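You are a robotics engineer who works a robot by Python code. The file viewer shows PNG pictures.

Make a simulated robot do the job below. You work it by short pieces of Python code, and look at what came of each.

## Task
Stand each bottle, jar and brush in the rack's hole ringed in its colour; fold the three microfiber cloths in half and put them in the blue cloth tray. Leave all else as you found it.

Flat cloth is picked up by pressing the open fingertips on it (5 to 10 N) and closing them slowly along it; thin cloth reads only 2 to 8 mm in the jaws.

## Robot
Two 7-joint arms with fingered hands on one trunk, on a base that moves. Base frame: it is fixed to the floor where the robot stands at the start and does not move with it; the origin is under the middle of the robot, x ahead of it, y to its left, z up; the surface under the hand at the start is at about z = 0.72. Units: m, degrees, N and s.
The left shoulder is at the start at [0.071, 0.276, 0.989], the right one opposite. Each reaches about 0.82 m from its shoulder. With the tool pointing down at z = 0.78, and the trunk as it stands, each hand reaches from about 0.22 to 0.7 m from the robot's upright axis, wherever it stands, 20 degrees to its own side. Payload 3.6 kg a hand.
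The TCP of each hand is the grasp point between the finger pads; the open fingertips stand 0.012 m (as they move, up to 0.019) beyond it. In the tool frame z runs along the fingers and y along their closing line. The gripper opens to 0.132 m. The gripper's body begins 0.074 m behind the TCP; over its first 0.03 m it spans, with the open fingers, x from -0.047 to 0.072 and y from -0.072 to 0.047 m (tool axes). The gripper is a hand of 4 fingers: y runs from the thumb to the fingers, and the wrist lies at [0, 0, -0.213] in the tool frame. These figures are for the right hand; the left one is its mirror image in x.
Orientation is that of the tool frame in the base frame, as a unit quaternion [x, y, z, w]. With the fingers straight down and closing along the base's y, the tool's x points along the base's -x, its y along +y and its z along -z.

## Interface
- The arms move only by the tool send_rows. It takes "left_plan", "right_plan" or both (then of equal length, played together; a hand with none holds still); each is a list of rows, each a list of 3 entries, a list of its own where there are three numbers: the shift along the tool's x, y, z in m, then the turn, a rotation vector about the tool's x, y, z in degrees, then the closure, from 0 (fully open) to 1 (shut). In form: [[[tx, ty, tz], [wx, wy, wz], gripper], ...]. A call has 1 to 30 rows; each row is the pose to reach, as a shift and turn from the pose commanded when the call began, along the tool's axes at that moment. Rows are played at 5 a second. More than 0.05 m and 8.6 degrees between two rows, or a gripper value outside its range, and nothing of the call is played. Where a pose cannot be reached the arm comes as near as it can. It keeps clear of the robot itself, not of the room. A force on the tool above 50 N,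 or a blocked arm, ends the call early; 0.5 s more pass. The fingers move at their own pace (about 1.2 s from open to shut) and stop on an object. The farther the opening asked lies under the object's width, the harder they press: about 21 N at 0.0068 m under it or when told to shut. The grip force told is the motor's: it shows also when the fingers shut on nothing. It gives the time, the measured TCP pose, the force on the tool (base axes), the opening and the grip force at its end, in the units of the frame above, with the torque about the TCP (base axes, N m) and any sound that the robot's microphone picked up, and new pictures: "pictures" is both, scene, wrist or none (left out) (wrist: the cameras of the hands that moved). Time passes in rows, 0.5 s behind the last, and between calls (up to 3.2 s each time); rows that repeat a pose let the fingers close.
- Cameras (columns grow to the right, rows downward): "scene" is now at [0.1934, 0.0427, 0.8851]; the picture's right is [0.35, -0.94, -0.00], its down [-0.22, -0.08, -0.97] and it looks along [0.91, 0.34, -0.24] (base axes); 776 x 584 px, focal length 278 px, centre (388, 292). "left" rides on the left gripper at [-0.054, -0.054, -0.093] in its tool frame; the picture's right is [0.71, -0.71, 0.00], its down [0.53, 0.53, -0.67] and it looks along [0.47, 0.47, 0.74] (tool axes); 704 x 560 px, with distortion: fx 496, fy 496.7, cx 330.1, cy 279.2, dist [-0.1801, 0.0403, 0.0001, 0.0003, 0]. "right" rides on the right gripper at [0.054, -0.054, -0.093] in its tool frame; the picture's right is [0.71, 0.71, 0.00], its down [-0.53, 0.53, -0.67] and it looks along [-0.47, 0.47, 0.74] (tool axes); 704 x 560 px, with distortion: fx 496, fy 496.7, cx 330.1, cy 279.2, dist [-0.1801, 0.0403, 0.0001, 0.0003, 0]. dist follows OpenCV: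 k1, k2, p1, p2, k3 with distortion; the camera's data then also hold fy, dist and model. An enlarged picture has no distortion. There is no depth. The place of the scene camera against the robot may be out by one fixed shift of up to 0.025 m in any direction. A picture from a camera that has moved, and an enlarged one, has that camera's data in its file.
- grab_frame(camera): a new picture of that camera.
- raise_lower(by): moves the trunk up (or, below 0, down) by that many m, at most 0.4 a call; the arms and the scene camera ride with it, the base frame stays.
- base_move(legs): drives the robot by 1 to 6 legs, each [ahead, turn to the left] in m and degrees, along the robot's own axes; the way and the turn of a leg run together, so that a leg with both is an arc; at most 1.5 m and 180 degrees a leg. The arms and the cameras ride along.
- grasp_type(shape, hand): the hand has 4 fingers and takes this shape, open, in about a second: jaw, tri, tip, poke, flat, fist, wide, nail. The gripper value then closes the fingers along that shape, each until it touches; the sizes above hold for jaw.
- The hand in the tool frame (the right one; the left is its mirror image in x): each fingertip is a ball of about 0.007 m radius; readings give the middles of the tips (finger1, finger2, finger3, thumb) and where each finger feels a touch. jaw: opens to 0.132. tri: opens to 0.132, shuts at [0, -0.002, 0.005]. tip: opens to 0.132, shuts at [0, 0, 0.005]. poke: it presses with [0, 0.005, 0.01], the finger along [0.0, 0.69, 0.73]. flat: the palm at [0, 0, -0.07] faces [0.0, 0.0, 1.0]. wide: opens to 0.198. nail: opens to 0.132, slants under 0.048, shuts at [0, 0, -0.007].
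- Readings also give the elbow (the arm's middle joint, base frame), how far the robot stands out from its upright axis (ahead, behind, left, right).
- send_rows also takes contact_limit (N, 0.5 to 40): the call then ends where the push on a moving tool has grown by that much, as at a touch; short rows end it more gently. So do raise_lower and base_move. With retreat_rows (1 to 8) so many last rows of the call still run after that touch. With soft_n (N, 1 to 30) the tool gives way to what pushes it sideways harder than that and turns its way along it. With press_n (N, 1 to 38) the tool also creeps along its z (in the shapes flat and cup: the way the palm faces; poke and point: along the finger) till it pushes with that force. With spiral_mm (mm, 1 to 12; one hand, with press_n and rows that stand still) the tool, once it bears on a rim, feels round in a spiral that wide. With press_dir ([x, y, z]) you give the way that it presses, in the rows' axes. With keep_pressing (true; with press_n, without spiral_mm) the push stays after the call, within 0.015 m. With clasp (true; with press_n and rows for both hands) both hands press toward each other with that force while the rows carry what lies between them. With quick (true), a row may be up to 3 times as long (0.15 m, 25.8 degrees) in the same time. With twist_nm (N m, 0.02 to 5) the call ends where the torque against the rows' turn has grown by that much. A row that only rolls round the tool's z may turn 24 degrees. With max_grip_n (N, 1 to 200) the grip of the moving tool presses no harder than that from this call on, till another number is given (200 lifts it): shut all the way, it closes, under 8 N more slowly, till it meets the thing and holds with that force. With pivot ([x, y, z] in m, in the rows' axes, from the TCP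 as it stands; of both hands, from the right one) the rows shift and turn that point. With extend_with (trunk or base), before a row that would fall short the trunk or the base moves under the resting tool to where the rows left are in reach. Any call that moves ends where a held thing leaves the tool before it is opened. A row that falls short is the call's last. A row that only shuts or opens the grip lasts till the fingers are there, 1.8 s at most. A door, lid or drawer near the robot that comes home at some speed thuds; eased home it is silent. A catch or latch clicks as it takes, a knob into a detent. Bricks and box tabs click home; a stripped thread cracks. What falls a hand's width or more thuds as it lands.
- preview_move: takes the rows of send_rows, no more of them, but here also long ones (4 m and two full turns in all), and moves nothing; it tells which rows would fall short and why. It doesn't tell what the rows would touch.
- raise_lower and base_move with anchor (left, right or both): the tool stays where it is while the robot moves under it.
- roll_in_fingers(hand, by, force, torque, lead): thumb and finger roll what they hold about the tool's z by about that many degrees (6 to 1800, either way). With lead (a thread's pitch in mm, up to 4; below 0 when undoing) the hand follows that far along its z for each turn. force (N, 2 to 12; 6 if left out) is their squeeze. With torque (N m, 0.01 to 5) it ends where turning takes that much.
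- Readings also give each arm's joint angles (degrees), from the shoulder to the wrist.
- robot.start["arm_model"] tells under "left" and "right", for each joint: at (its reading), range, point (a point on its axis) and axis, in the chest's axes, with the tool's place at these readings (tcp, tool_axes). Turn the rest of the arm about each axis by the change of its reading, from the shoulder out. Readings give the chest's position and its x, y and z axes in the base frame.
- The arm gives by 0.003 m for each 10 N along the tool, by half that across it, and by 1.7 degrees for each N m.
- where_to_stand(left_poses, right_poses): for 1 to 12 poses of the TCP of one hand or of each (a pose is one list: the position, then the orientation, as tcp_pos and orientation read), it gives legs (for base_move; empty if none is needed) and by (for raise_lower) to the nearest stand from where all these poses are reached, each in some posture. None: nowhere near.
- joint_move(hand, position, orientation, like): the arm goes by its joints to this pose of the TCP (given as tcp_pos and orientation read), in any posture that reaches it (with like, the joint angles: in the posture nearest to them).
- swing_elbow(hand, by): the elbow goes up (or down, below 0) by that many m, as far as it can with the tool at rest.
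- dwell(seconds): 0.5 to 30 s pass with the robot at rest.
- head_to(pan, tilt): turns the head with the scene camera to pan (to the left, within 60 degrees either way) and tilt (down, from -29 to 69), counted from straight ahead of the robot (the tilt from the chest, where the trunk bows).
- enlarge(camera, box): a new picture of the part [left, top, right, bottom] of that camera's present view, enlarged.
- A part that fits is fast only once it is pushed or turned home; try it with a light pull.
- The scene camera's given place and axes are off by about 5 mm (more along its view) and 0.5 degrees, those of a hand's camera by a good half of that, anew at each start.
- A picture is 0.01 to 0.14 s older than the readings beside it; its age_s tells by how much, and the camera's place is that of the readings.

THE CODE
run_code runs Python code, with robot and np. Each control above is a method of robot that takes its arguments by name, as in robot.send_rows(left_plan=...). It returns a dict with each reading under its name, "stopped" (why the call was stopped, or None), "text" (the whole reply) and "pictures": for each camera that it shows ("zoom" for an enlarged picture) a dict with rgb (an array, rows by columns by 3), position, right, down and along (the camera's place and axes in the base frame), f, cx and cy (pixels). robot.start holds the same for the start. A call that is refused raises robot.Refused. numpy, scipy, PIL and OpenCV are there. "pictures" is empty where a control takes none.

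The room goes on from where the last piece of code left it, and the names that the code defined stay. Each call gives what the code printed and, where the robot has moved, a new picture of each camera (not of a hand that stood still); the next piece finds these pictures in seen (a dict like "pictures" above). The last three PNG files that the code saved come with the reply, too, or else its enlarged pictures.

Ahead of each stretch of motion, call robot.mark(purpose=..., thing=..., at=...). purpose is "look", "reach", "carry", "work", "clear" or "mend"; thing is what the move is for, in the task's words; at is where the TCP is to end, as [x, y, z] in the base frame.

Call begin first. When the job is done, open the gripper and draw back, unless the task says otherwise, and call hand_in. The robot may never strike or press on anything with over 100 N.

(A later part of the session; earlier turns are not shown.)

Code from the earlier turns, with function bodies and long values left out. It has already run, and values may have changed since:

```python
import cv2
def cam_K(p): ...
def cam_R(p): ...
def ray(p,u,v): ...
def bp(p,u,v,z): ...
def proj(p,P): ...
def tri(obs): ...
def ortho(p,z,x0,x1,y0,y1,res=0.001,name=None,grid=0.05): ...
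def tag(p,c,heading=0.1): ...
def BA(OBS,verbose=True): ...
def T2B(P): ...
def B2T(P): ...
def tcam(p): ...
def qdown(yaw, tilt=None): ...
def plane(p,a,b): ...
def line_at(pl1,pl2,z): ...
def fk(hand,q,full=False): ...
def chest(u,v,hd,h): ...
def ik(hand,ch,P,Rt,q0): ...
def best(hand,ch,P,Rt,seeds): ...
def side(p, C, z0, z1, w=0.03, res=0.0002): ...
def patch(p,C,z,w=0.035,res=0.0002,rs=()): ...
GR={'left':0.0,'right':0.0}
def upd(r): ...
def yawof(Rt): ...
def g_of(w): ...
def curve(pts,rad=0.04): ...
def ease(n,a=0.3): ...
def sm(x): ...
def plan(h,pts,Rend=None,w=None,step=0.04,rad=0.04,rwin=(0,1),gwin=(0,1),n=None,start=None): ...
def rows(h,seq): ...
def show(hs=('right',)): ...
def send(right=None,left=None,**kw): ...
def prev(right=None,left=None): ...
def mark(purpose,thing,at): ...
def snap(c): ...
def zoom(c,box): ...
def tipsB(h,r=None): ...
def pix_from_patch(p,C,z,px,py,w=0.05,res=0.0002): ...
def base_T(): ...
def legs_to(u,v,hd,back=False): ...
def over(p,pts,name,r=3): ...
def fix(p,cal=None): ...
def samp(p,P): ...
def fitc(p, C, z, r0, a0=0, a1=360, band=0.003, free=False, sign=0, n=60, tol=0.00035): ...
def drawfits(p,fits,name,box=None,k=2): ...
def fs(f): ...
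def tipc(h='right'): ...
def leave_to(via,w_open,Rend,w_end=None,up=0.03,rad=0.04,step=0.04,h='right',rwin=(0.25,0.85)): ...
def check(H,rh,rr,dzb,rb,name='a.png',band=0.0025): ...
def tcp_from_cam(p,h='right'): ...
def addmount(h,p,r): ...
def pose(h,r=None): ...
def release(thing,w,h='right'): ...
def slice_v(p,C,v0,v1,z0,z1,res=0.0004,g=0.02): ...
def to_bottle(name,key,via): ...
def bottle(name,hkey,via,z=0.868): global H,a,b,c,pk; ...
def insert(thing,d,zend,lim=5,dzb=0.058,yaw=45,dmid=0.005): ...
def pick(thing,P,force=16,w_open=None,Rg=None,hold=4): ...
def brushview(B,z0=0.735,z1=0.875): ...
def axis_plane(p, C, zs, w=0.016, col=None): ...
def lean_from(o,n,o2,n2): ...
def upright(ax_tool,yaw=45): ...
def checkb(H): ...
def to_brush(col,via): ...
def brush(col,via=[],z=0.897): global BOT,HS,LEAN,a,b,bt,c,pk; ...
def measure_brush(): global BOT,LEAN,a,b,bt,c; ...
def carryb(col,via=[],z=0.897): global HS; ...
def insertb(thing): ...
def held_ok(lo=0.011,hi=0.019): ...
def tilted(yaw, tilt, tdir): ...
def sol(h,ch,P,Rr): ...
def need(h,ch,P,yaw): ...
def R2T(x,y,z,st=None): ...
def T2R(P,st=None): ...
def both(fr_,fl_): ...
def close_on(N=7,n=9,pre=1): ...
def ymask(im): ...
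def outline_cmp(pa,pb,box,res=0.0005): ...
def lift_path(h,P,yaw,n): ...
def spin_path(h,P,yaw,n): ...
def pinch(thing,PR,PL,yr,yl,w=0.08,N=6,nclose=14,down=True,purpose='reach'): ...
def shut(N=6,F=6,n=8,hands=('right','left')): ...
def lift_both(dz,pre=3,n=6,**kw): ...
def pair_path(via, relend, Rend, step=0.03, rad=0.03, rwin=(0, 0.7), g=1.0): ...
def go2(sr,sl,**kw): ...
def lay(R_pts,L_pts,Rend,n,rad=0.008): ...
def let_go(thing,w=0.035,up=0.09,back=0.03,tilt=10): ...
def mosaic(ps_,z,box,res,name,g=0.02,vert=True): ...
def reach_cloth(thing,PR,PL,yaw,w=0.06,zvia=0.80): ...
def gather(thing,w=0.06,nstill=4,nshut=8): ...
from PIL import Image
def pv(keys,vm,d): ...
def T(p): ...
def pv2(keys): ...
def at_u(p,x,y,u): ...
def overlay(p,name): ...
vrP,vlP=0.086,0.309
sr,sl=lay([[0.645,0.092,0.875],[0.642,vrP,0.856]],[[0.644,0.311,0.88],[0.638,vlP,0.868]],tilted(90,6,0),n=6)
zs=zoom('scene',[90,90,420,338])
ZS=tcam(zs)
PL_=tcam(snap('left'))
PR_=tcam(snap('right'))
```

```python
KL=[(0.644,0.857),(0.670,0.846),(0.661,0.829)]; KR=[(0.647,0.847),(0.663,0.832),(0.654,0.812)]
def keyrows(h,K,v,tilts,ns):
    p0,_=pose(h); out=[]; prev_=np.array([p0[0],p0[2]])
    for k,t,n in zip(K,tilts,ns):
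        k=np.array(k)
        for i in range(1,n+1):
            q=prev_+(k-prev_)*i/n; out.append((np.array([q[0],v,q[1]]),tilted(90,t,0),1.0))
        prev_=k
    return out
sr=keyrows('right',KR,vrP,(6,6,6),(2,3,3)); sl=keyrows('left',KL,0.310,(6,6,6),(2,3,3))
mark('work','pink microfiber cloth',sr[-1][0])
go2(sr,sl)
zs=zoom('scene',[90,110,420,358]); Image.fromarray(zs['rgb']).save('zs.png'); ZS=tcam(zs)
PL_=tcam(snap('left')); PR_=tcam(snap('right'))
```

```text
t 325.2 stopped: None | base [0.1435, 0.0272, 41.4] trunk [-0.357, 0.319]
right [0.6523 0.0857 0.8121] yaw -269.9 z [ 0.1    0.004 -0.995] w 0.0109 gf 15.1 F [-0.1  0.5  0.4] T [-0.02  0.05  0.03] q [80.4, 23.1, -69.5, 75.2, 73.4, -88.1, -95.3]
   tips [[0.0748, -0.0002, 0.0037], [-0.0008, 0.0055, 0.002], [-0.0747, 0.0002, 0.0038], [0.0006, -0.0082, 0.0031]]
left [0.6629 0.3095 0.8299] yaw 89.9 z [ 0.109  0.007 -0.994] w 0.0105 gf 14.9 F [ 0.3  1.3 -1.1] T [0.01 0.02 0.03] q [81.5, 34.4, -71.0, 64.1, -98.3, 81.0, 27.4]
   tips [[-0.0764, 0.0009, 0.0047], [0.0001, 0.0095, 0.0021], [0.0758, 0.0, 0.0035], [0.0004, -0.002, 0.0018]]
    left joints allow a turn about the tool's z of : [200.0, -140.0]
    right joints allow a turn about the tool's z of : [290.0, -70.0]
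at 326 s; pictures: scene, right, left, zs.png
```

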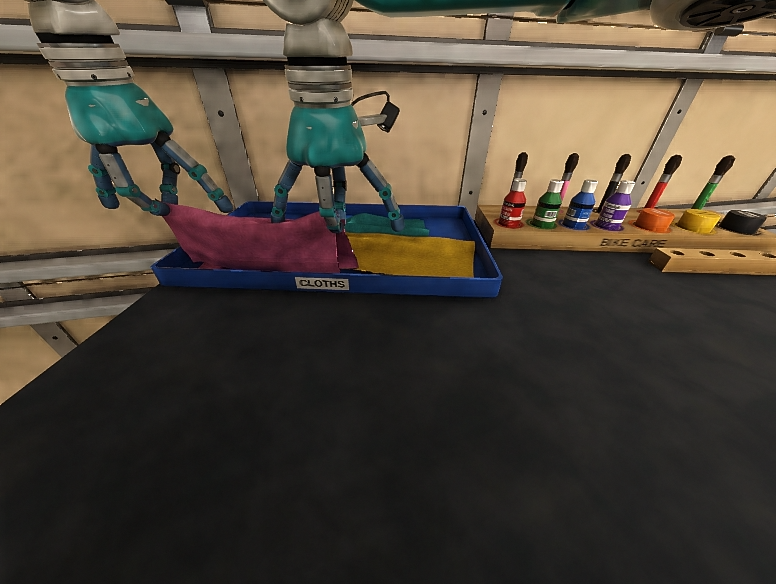

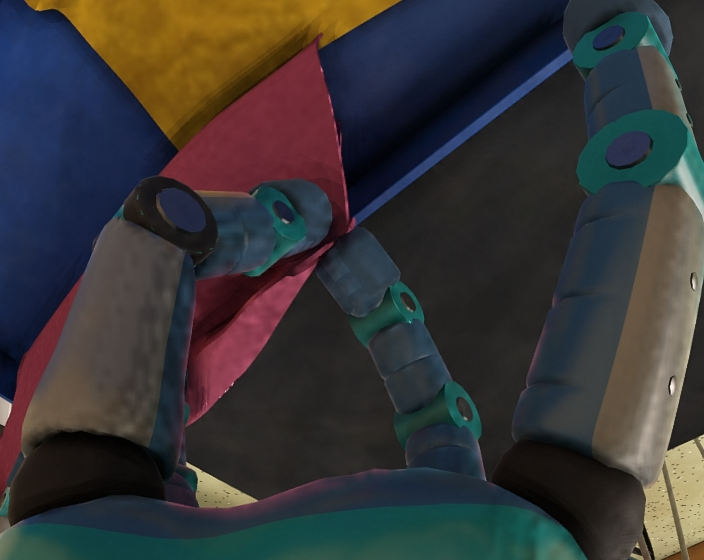

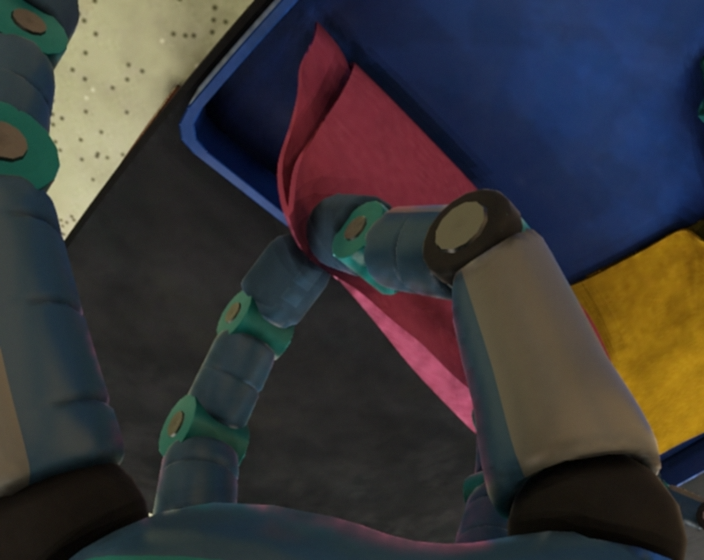

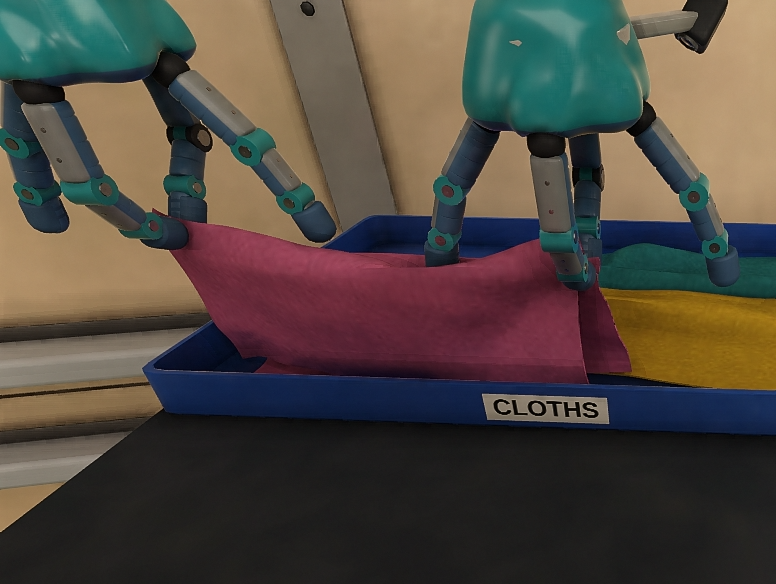

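```python
print('nearL',tri([(ZS,240,358),(PL_,318,23)]))
print('farR',tri([(ZS,631,372),(PR_,318,35)]))
print('farL corner on floor',bp(ZS,258,372,0.726),' far bow',bp(PL_,354,64,0.735))
print('yellow corner',bp(PL_,572,285,0.728),bp(PR_,178,152,0.728))
for u in (0.64,0.65,0.66): print(at_u(ZS,586,384,u))
z1=zoom('scene',[185,225,375,290]); Image.fromarray(z1['rgb']).save('z1.png')
z2=zoom('right',[140,0,400,220]); Image.fromarray(z2['rgb']).save('z2.png')
z3=zoom('left',[250,0,510,220]); Image.fromarray(z3['rgb']).save('z3.png')
```

```text
nearL (array([0.68896237, 0.33243033, 0.72530067]), [array([ 3.6, -1.2]), array([-5.9, -0.2])])
farR (array([0.6846603 , 0.06709916, 0.72561959]), [array([-0.3, -0.1]), array([ 0.4, -0.4])])
farL corner on floor [0.66881438 0.30960807 0.726     ]  far bow [0.68991019 0.31233779 0.735     ]
yellow corner [0.69552337 0.14190998 0.728     ] [0.69356954 0.14128423 0.728     ]
[0.64   0.0864 0.7428]
[0.65   0.089  0.7366]
[0.66   0.0915 0.7304]
at 326 s; pictures: z1.png, z2.png, z3.png
```

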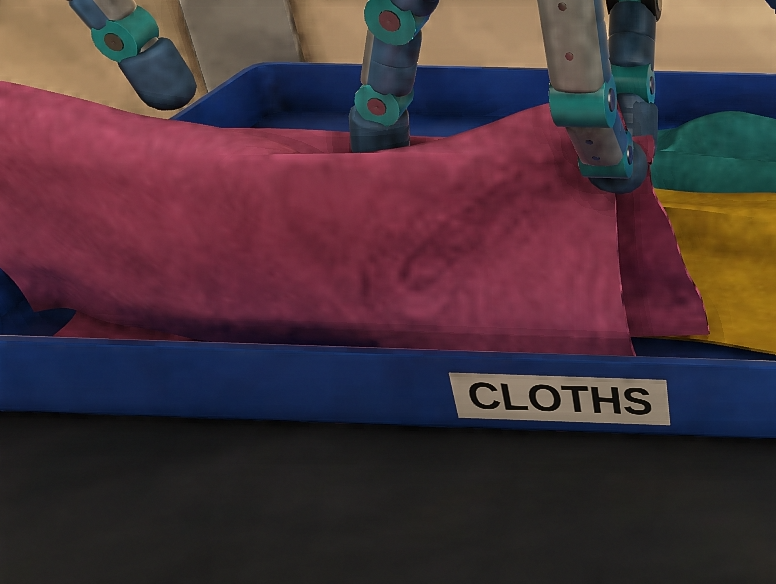

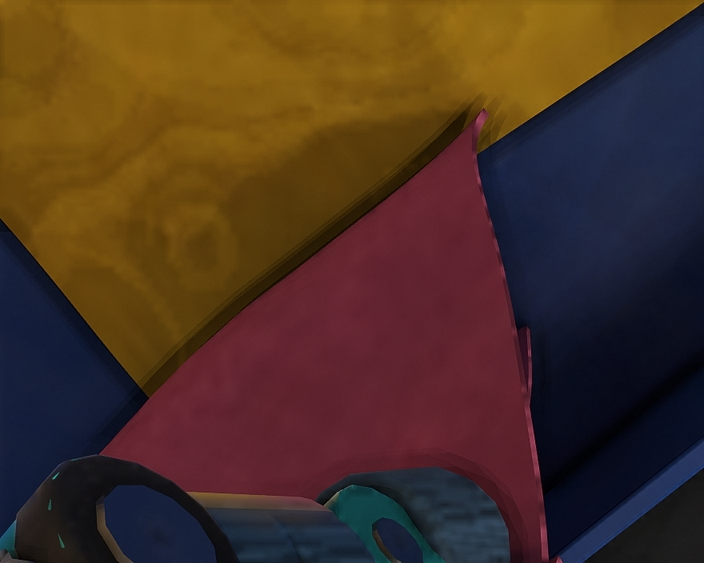

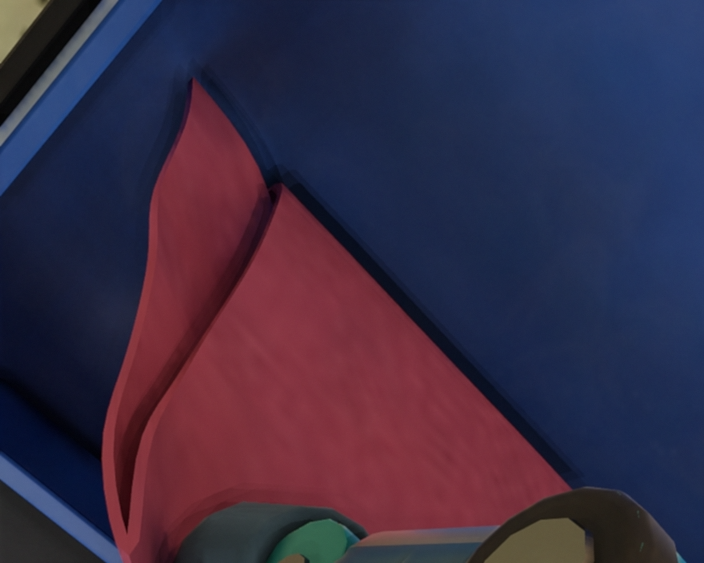

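```python
KL=[(0.655,0.837),(0.632,0.838),(0.630,0.830)]; KR=[(0.649,0.819),(0.639,0.819),(0.639,0.811)]
sr=keyrows('right',KR,vrP,(6,6,6),(1,3,2)); sl=keyrows('left',KL,0.310,(6,6,6),(1,3,2))
mark('work','pink microfiber cloth',sr[-1][0])
go2(sr,sl)
zs=zoom('scene',[110,150,400,330]); Image.fromarray(zs['rgb']).save('zs.png'); ZS=tcam(zs)
PL_=tcam(snap('left')); PR_=tcam(snap('right'))
```

```text
t 327.2 stopped: None | base [0.1435, 0.0272, 41.4] trunk [-0.357, 0.319]
right [0.6394 0.0862 0.812 ] yaw 89.7 z [ 0.099 -0.006 -0.995] w 0.0109 gf 15.2 F [ 0.3 -0.7  0.5] T [ 0.01 -0.02  0.01] q [80.7, 23.2, -70.7, 77.5, 74.0, -88.4, -92.3]
   tips [[0.0748, -0.0002, 0.0037], [-0.0008, 0.0055, 0.002], [-0.0747, 0.0002, 0.0038], [0.0006, -0.0082, 0.0031]]
left [0.629  0.3093 0.8279] yaw -270.0 z [ 0.102 -0.002 -0.995] w 0.0105 gf 14.9 F [ 0.4  0.5 -0.4] T [ 0.03 -0.01 -0.01] q [79.2, 40.3, -70.7, 76.1, -98.4, 81.5, 33.2]
   tips [[-0.0764, 0.0009, 0.0047], [0.0001, 0.0095, 0.0021], [0.0758, 0.0, 0.0035], [0.0004, -0.002, 0.0018]]
    left joints allow a turn about the tool's z of : [200.0, -140.0]
    right joints allow a turn about the tool's z of : [280.0, -80.0]
at 327 s; pictures: scene, right, left, zs.png
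```

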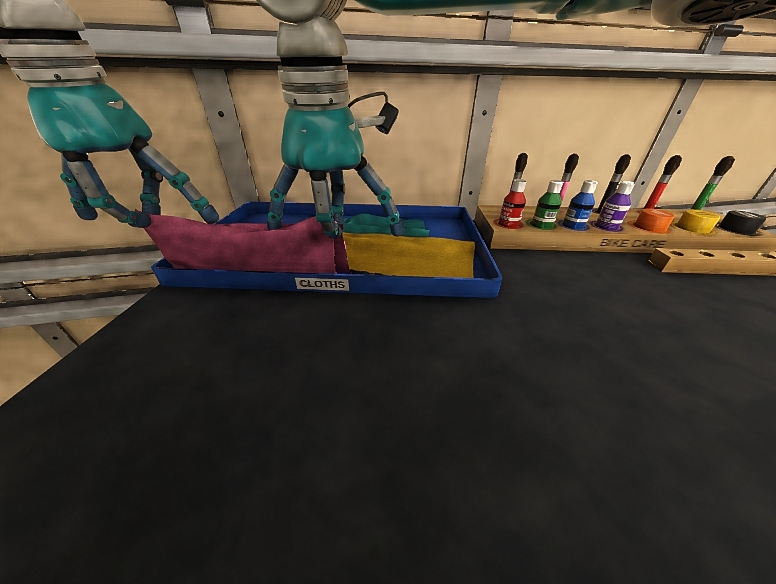

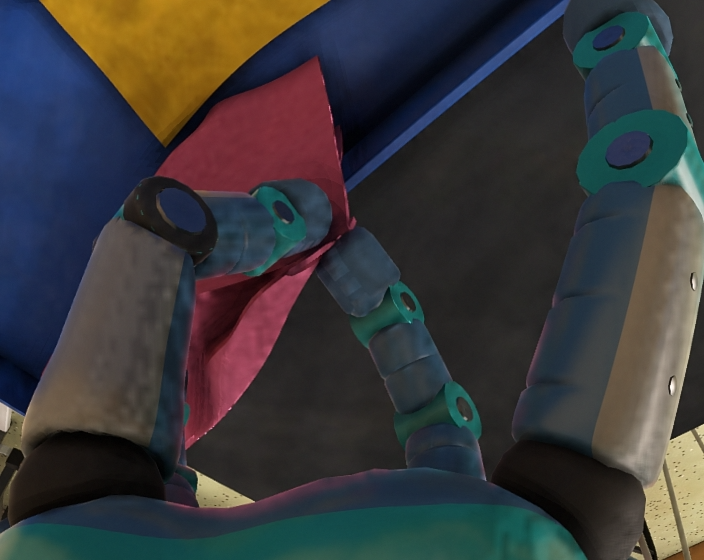

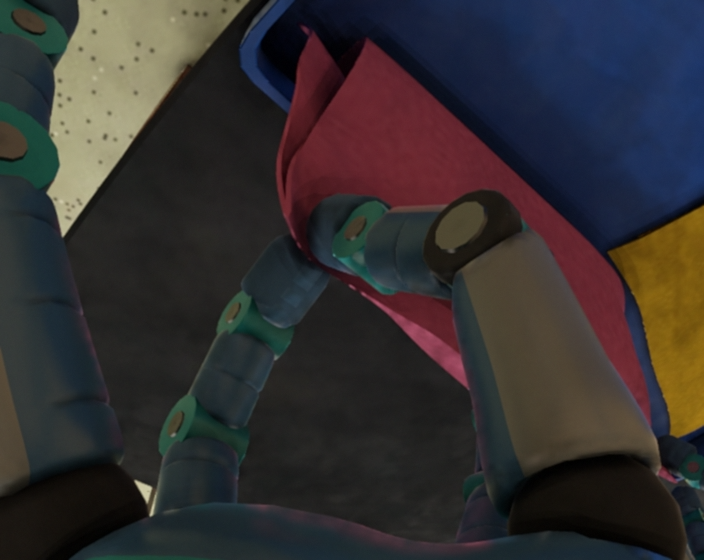

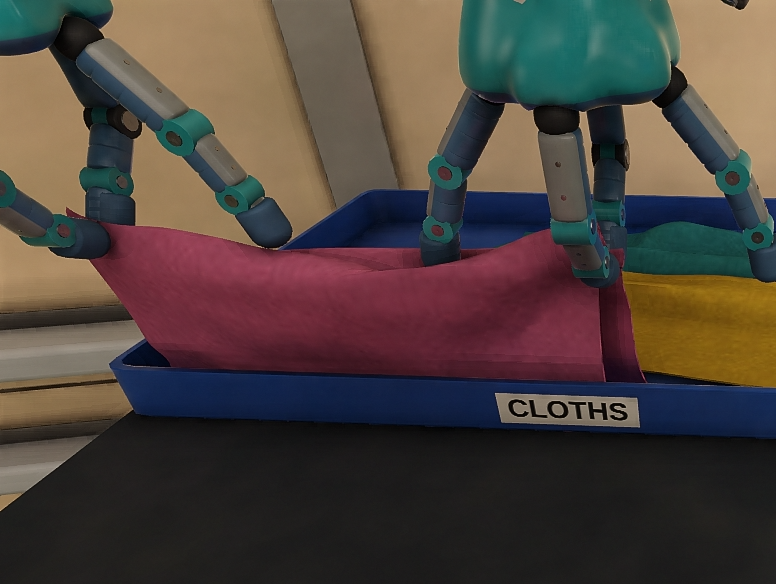

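```python
print(bp(PL_,303,27,0.726),bp(PL_,367,38,0.732),bp(PR_,318,57,0.726))
KL=[(0.650,0.822),(0.685,0.815),(0.705,0.802)]; KR=[(0.655,0.804),(0.682,0.797),(0.698,0.786)]
sr=keyrows('right',KR,vrP,(7,9,11),(2,3,2)); sl=keyrows('left',KL,0.309,(7,9,11),(2,3,2))
mark('work','pink microfiber cloth',sr[-1][0])
go2(sr,sl)
zs=zoom('scene',[130,170,400,320]); Image.fromarray(zs['rgb']).save('zs.png'); ZS=tcam(zs)
PL_=tcam(snap('left')); PR_=tcam(snap('right'))
```

```text
[0.65122907 0.333082   0.726     ] [0.66526964 0.31458047 0.732     ] [0.66596555 0.07236295 0.726     ]
t 329.3 stopped: None | base [0.1435, 0.0272, 41.4] trunk [-0.357, 0.319]
right [0.6974 0.0857 0.7848] yaw -269.9 z [ 0.192  0.007 -0.981] w 0.0109 gf 15.1 F [-0.3 -0.6 -0.1] T [ 0.    0.01 -0.03] q [79.9, 21.1, -72.8, 66.5, 68.7, -81.7, -100.3]
   tips [[0.0748, -0.0002, 0.0037], [0.0008, 0.0047, 0.0008], [-0.0747, 0.0002, 0.0038], [0.0006, -0.0082, 0.0031]]
left [0.7052 0.3082 0.8026] yaw 90.0 z [ 0.195 -0.001 -0.981] w 0.0096 gf 15.1 F [0.6 0.3 0. ] T [ 0.05 -0.02  0.  ] q [80.8, 27.3, -71.1, 50.6, -100.7, 73.4, 21.1]
   tips [[-0.0764, 0.0009, 0.0047], [0.0001, 0.0095, 0.0021], [0.0758, 0.0, 0.0035], [0.0004, -0.002, 0.0018]]
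    left joints allow a turn about the tool's z of : [190.0, -150.0]
    right joints allow a turn about the tool's z of : [300.0, -70.0]
at 329 s; pictures: scene, right, left, zs.png
```

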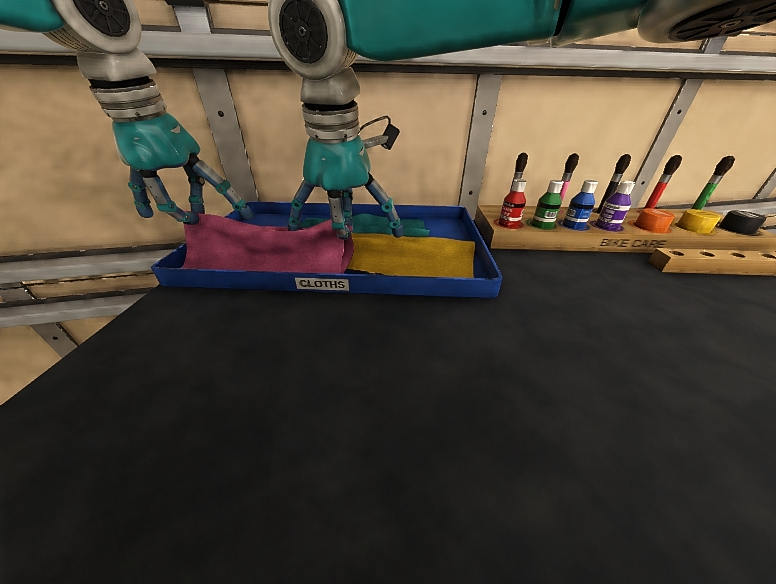

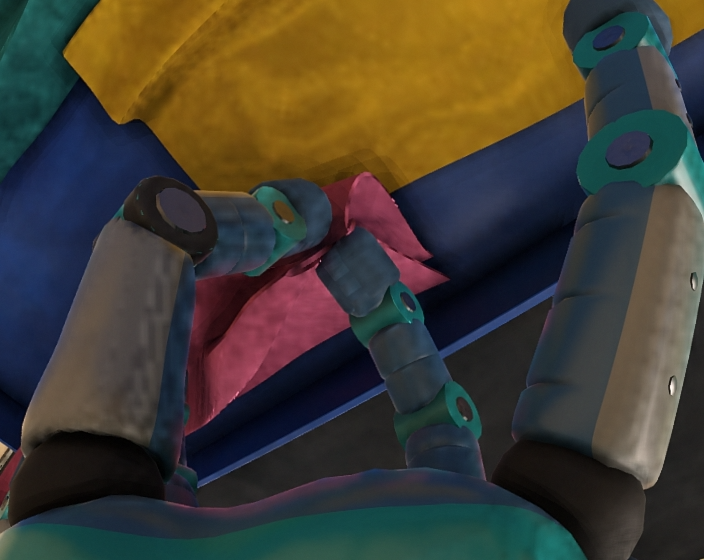

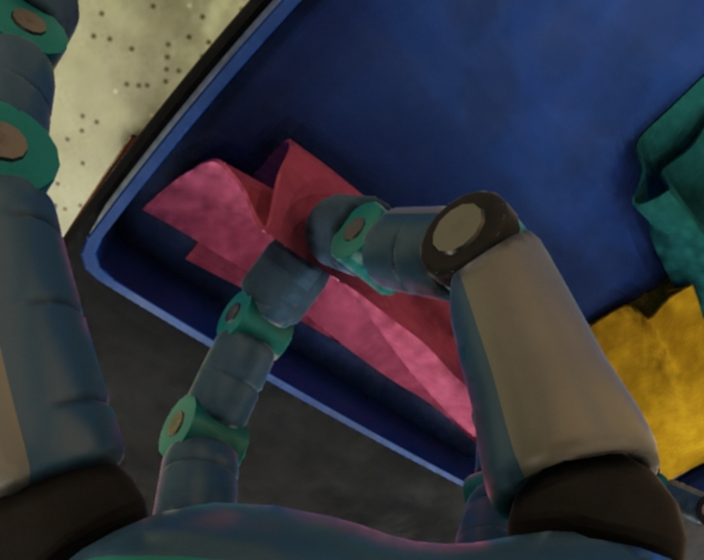

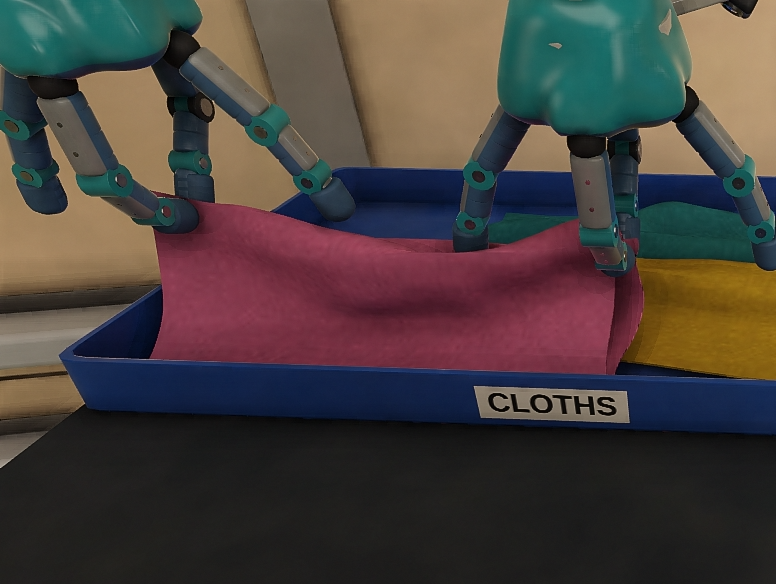

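```python
print(bp(PL_,143,208,0.726),bp(PL_,185,257,0.726),bp(PR_,449,279,0.726),bp(PR_,430,257,0.726))
sr,sl=lay([[0.715,vrP,0.768],[0.730,vrP,0.753]],[[0.730,0.309,0.777],[0.752,0.309,0.754]],tilted(90,18,0),n=7)
mark('work','pink microfiber cloth',sr[-1][0])
go2(sr,sl)
zs=zoom('scene',[130,170,400,320]); Image.fromarray(zs['rgb']).save('zs.png'); ZS=tcam(zs)
PL_=tcam(snap('left')); PR_=tcam(snap('right'))
```

```text
[0.65036216 0.33662801 0.726     ] [0.64289476 0.31181903 0.726     ] [0.63914176 0.08751529 0.726     ] [0.65171508 0.08705923 0.726     ]
t 331.2 stopped: None | base [0.1435, 0.0272, 41.4] trunk [-0.357, 0.319]
right [0.7308 0.086  0.7538] yaw -269.7 z [ 0.307 -0.003 -0.952] w 0.0109 gf 14.9 F [ 0.6 -0.1 -0.3] T [-0.05  0.01  0.03] q [78.6, 17.8, -76.1, 59.2, 61.9, -75.4, -101.7]
   tips [[0.0748, -0.0002, 0.0037], [0.0008, 0.0047, 0.0008], [-0.0747, 0.0002, 0.0038], [-0.0002, -0.0087, 0.0035]]
left [0.7528 0.3094 0.7542] yaw -270.0 z [ 0.307 -0.002 -0.952] w 0.0096 gf 14.7 F [ 0.4 -0.8 -0.3] T [-0.03 -0.03 -0.02] q [80.5, 11.8, -69.4, 19.5, -100.1, 60.3, 4.8]
   tips [[-0.0764, 0.0009, 0.0047], [0.0001, 0.0095, 0.0021], [0.0758, 0.0, 0.0035], [0.0004, -0.002, 0.0018]]
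    left joints allow a turn about the tool's z of : [180.0, -160.0]
    right joints allow a turn about the tool's z of : [300.0, -70.0]
at 332 s; pictures: scene, right, left, zs.png
```

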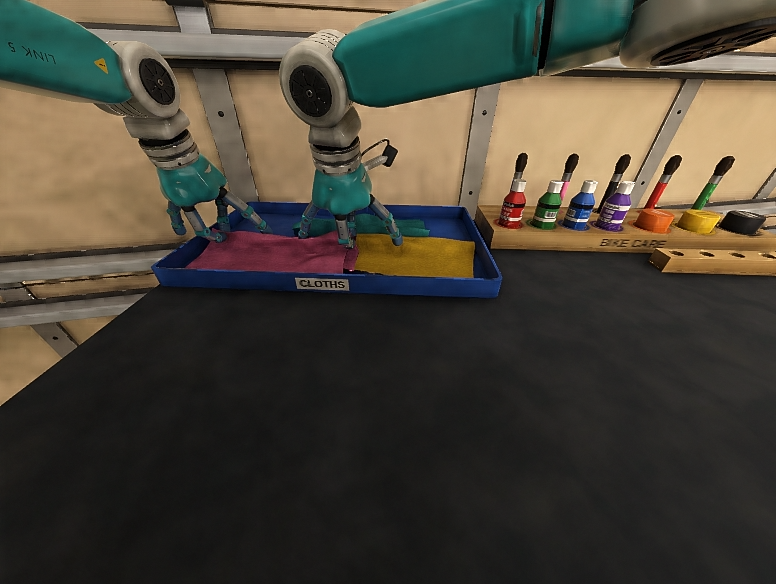

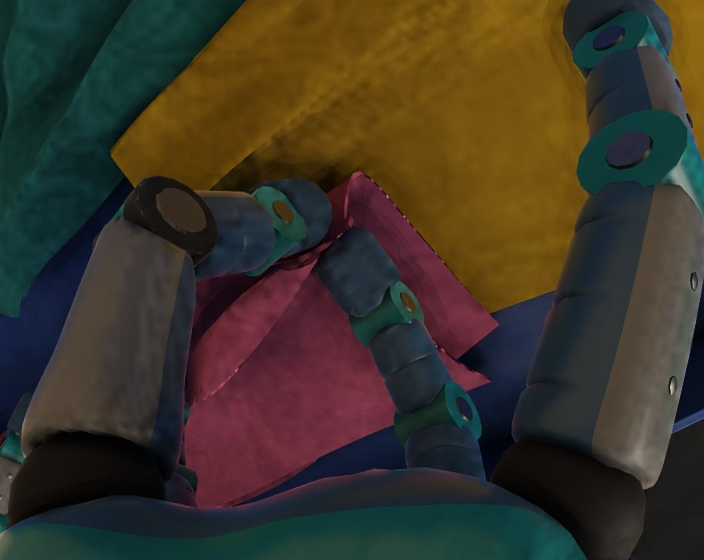

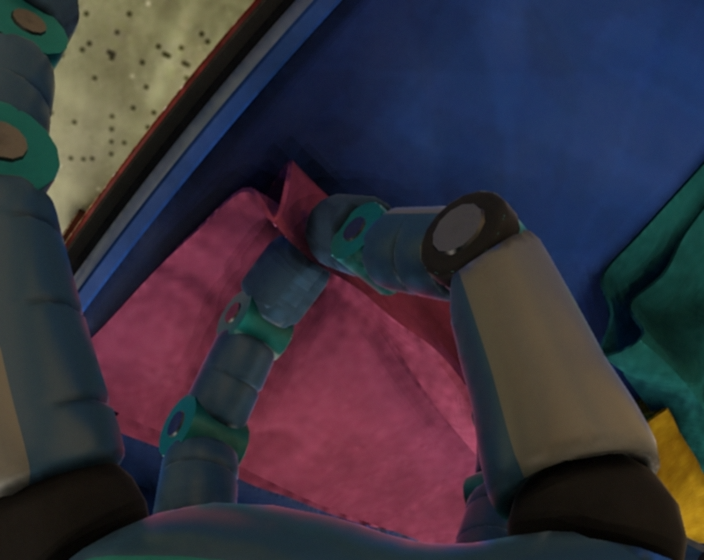

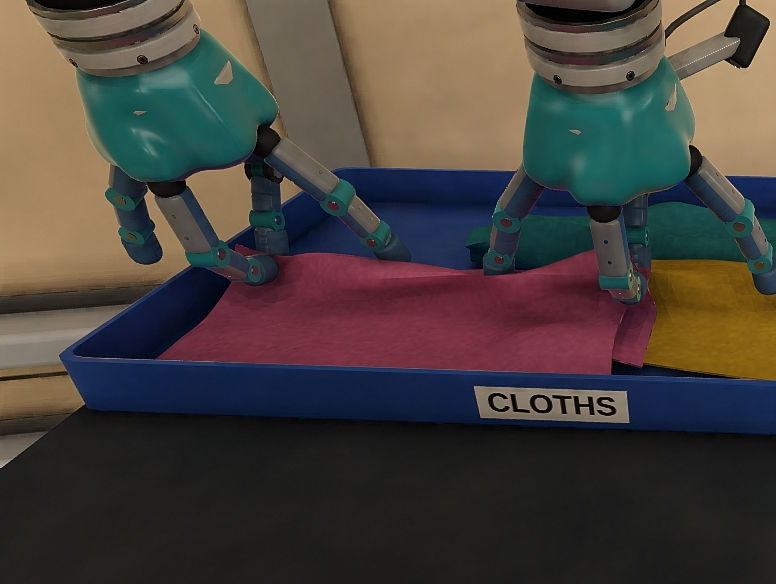

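```python
gq=g_of(0.035); Rt=tilted(90,18,0)
pr,_=pose('right'); pl,_=pose('left')
GR['right']=GR['left']=gq
sr=[(pr,Rt,gq)]+plan('right',[[0.750,vrP,0.763],[0.75,vrP,0.80],[0.71,0.075,0.865]],tilted(90,8,0),rad=0.012,rwin=(0.4,1),n=9)
sl=[(pl,Rt,gq)]+plan('left',[[0.753,0.309,0.775],[0.745,0.309,0.80],[0.70,0.305,0.865]],tilted(90,8,0),rad=0.012,rwin=(0.4,1),n=9)
mark('clear','pink microfiber cloth',sr[-1][0])
go2(sr,sl)
zs=zoom('scene',[140,170,510,320]); Image.fromarray(zs['rgb']).save('zs.png'); ZS=tcam(zs)
PL_=tcam(snap('left')); PR_=tcam(snap('right'))
```

```text
t 334.6 stopped: None | base [0.1435, 0.0272, 41.4] trunk [-0.357, 0.319]
right [0.7105 0.0744 0.8645] yaw 89.9 z [ 0.147  0.007 -0.989] w 0.0347 gf 0.0 F [-0.3  1.2 -0.7] T [-0.01  0.04 -0.02] q [86.1, 25.1, -68.1, 66.6, 76.0, -89.3, -104.2]
   tips [[0.0961, 0.0006, -0.009], [0.0, 0.0237, 0.0057], [-0.0941, 0.0002, -0.0073], [0.0003, -0.0241, 0.0052]]
left [0.6983 0.3049 0.8667] yaw -269.8 z [ 0.14   0.001 -0.99 ] w 0.0368 gf 0.1 F [-0.6  0.1  0.1] T [0.01 0.01 0.02] q [86.6, 29.1, -70.0, 51.7, -96.5, 81.9, 21.6]
   tips [[-0.0924, 0.0, -0.0061], [0.0001, 0.0235, 0.0048], [0.0958, -0.0003, -0.0093], [-0.0001, -0.0243, 0.0046]]
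    left joints allow a turn about the tool's z of : [190.0, -150.0]
    right joints allow a turn about the tool's z of : [300.0, -60.0]
at 335 s; pictures: scene, right, left, zs.png
```

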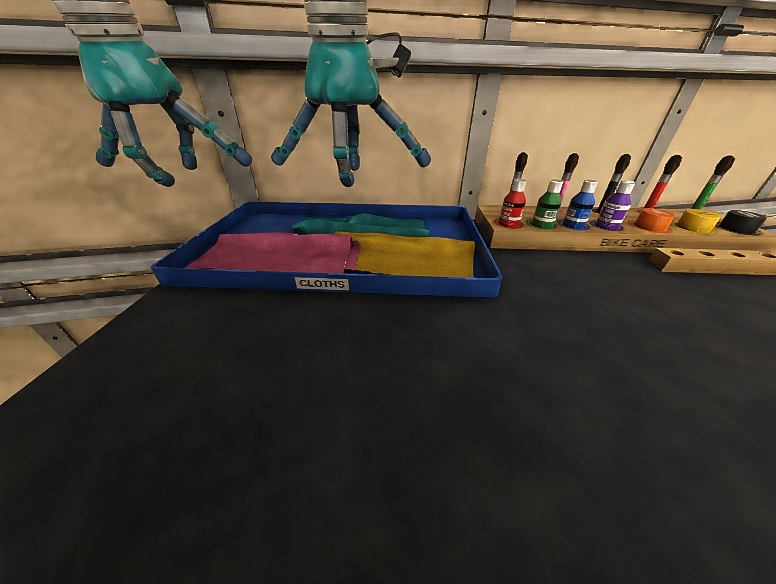

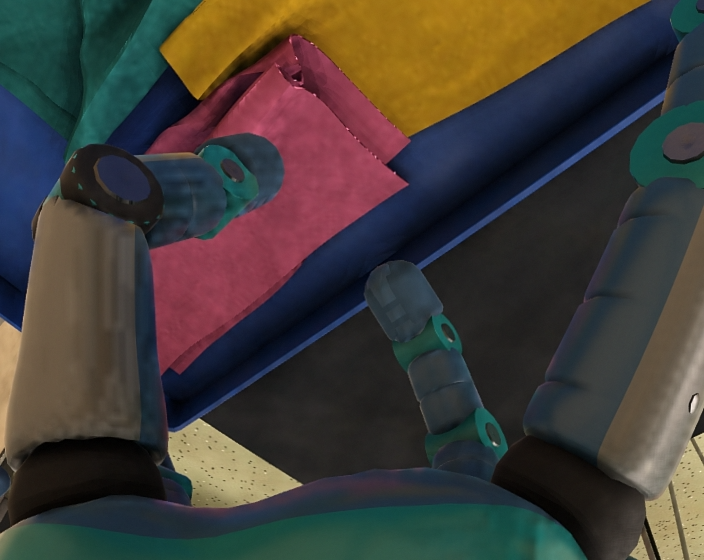

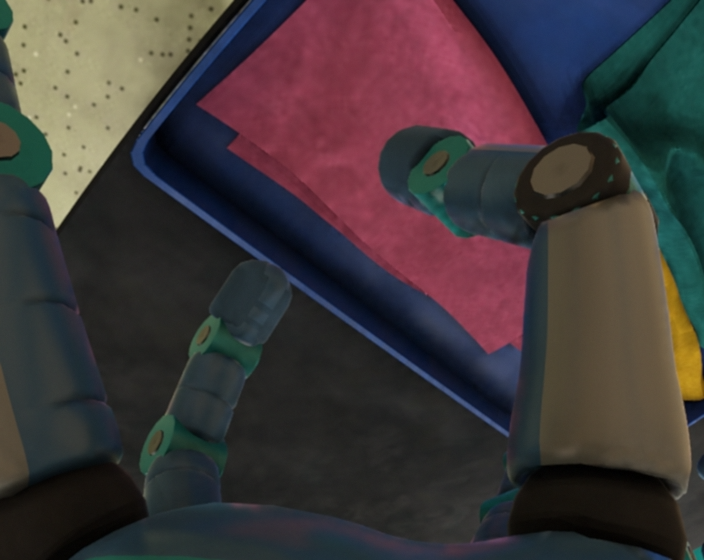

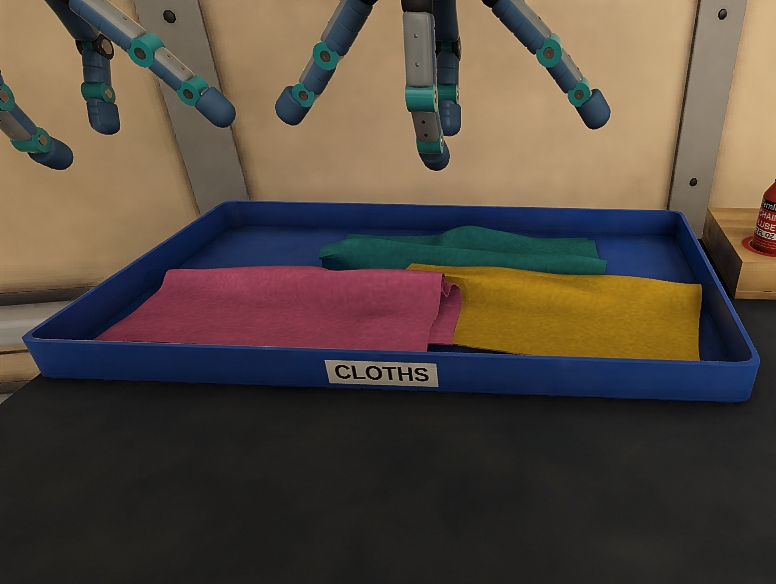

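```python
z1=zoom('right',[130,0,430,240]); Image.fromarray(z1['rgb']).save('z1.png')
z2=zoom('scene',[285,205,395,285]); Image.fromarray(z2['rgb']).save('z2.png')
a=ortho(PL_,0.731,0.62,0.94,-0.02,0.36,0.0006,'ol.png',0.02)
b=ortho(PR_,0.731,0.62,0.94,-0.02,0.36,0.0006,'or.png',0.02)
Image.fromarray(np.hstack([np.array(Image.open('ol.png')),np.array(Image.open('or.png'))])).save('o2.png')
Image.fromarray(z1['rgb']).save('z1.png'); Image.fromarray(z2['rgb']).save('z2.png')
```

```text
at 335 s; pictures: o2.png, z1.png, z2.png
```

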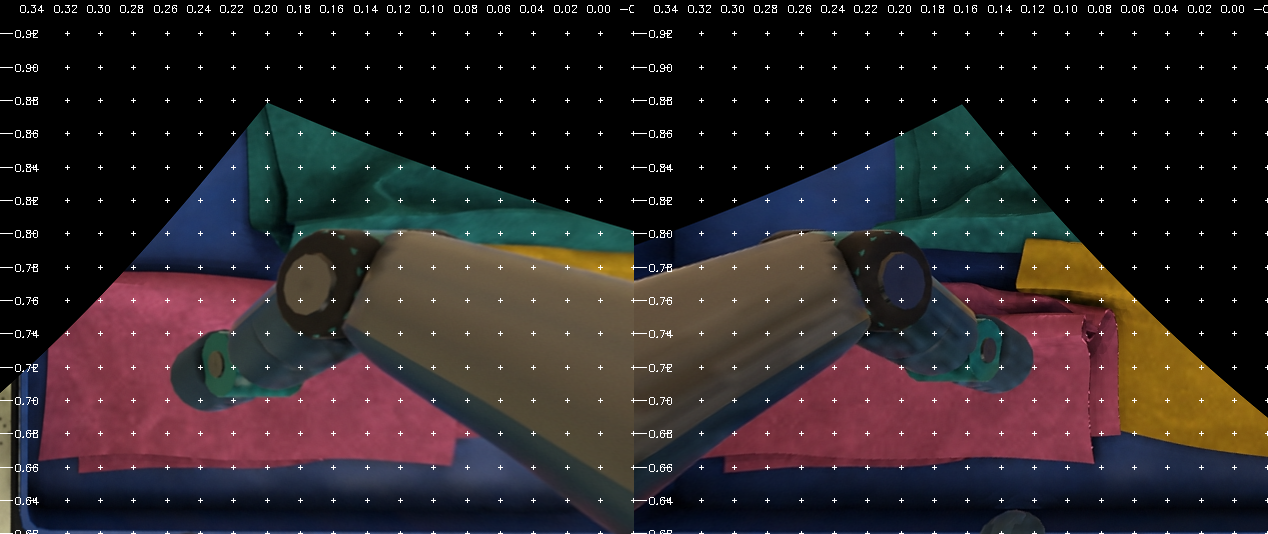

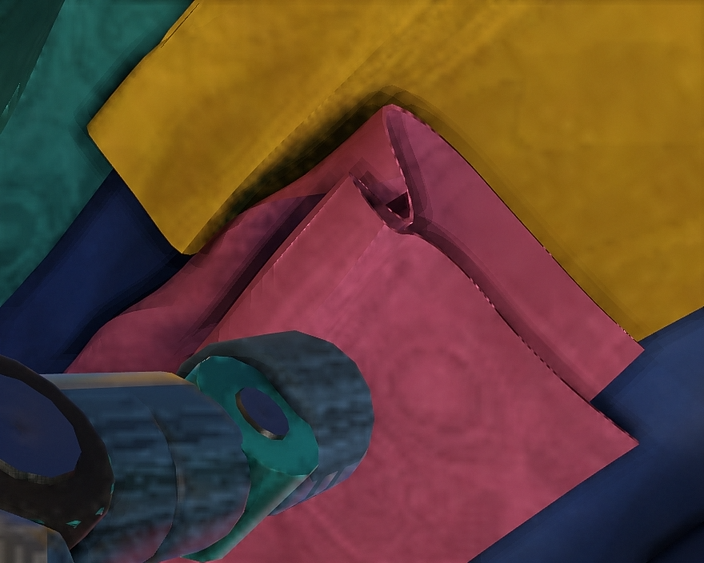

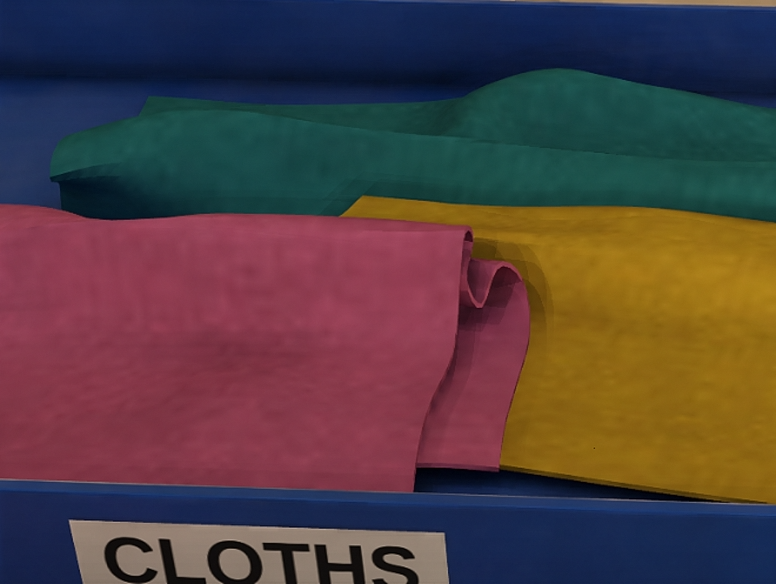

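```python
Z1,Z2=tcam(z1),tcam(z2)
print('upper crest',tri([(Z2,470,228),(Z1,357,175)]))
print('lower crest',tri([(Z2,513,264),(Z1,392,105)]))
print('tuck bottom',tri([(Z2,478,308),(Z1,405,230)]))
print('lower corner',tri([(Z2,499,469),(Z1,643,350)]))
print('top corner',tri([(PL_,488,353),(PR_,409,184)]))
print('left corners',bp(PL_,197,104,0.7265),bp(PL_,226,148,0.7255))
print('yellow loop corner',tri([(Z2,362,196),(Z1,89,126)]))
z3=zoom('left',[500,0,704,260]); Image.fromarray(z3['rgb']).save('z3.png')
z4=zoom('scene',[180,205,330,290]); Image.fromarray(z4['rgb']).save('z4.png')
z5=zoom('right',[0,0,230,190]); Image.fromarray(z5['rgb']).save('z5.png')
```

```text
upper crest (array([0.74999683, 0.08472375, 0.74936913]), [array([5.3, 1.5]), array([-4.2,  5.3])])
lower crest (array([0.75366773, 0.07427388, 0.73841416]), [array([10.1,  2.2]), array([-8.1, 10.4])])
tuck bottom (array([0.73564476, 0.08523418, 0.73641584]), [array([-10.5,  -3. ]), array([ 8. , -9.5])])
lower corner (array([0.67773107, 0.0697401 , 0.72608093]), [array([0.4, 0.1]), array([-0.3,  0.3])])
top corner (array([0.65998821, 0.08527029, 0.7264993 ]), [array([ 0.2, -0.2]), array([0.2, 0.3])])
left corners [0.66274352 0.33632291 0.7265    ] [0.65429616 0.3120012  0.7255    ]
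yellow loop corner (array([0.79555547, 0.12195275, 0.73726149]), [array([2.9, 1.1]), array([-2.2,  3.1])])
at 335 s; pictures: z3.png, z4.png, z5.png
```

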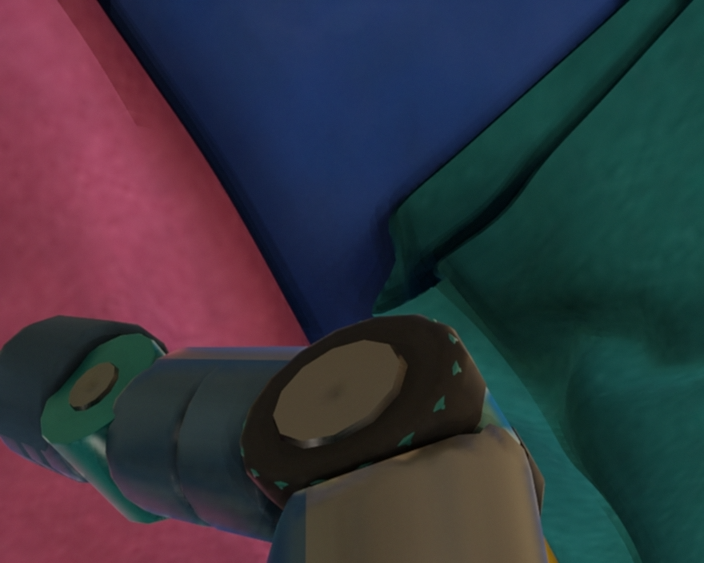

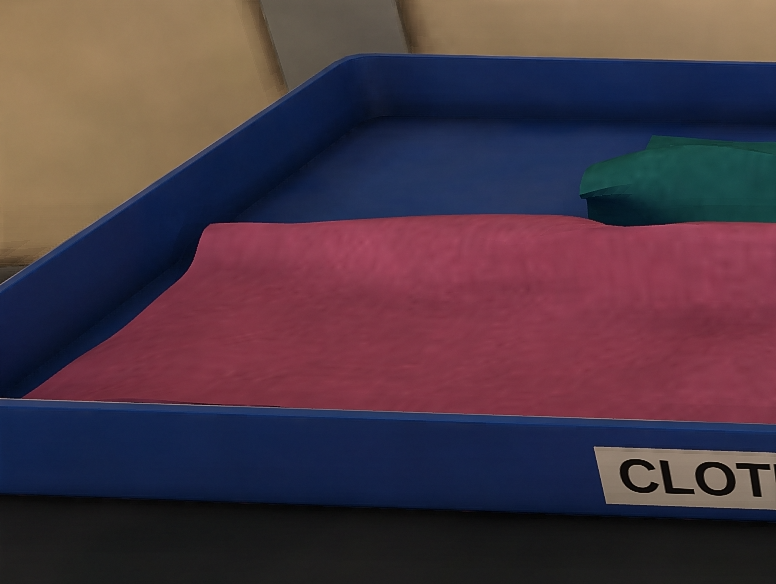

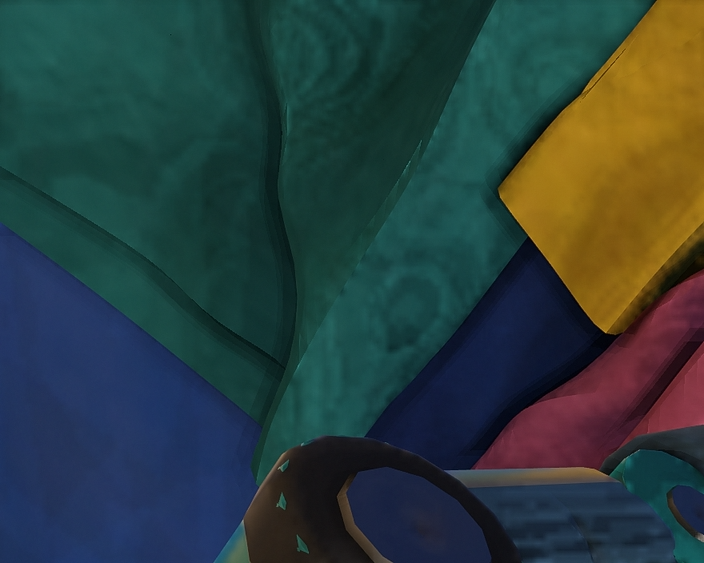

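```python
sr,sl=both(lambda n:plan('right',[[0.64,0.02,0.905],[0.53,-0.14,0.91]],tilted(90,0,0),w=0.132,gwin=(0,0.7),n=n),
           lambda n:plan('left',[[0.62,0.315,0.905],[0.47,0.35,0.91]],tilted(90,0,0),w=0.132,gwin=(0,0.7),n=n))
sr=[(P,Rr,max(0.0,g)) for P,Rr,g in sr]; sl=[(P,Rr,max(0.0,g)) for P,Rr,g in sl]
mark('clear','blue cloth tray',sr[-1][0])
go2(sr,sl,max_grip_n=200)
z1=zoom('scene',[140,180,510,310]); Image.fromarray(z1['rgb']).save('z1.png')
z2=zoom('scene',[470,135,776,290]); Image.fromarray(z2['rgb']).save('z2.png')
```

```text
t 336.9 stopped: None | base [0.1435, 0.0272, 41.4] trunk [-0.357, 0.319]
right [ 0.5267 -0.1389  0.9123] yaw 89.7 z [-0.004 -0.004 -1.   ] w 0.1302 gf 0.1 F [-0.5  0.6 -1. ] T [-0.02 -0.02 -0.04] q [72.8, 65.8, -54.7, 133.7, 96.0, -96.5, -78.3]
   tips [[0.0961, 0.0006, -0.009], [-0.0002, 0.0724, 0.0049], [-0.0947, -0.0003, -0.007], [-0.0003, -0.0719, 0.0049]]
left [0.4716 0.3504 0.908 ] yaw -269.8 z [ 0.001  0.001 -1.   ] w 0.1309 gf 0.1 F [ 0.5 -0.3  0.2] T [0.04 0.02 0.  ] q [77.8, 67.5, -64.1, 113.0, -85.9, 91.3, 44.2]
   tips [[-0.0932, -0.0002, -0.0068], [0.0003, 0.073, 0.0056], [0.0958, -0.0003, -0.0093], [0.0, -0.0731, 0.0048]]
    left joints allow a turn about the tool's z of : [210.0, -130.0]
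    right joints allow a turn about the tool's z of : [250.0, -90.0]
at 337 s; pictures: scene, right, left, z1.png, z2.png
```

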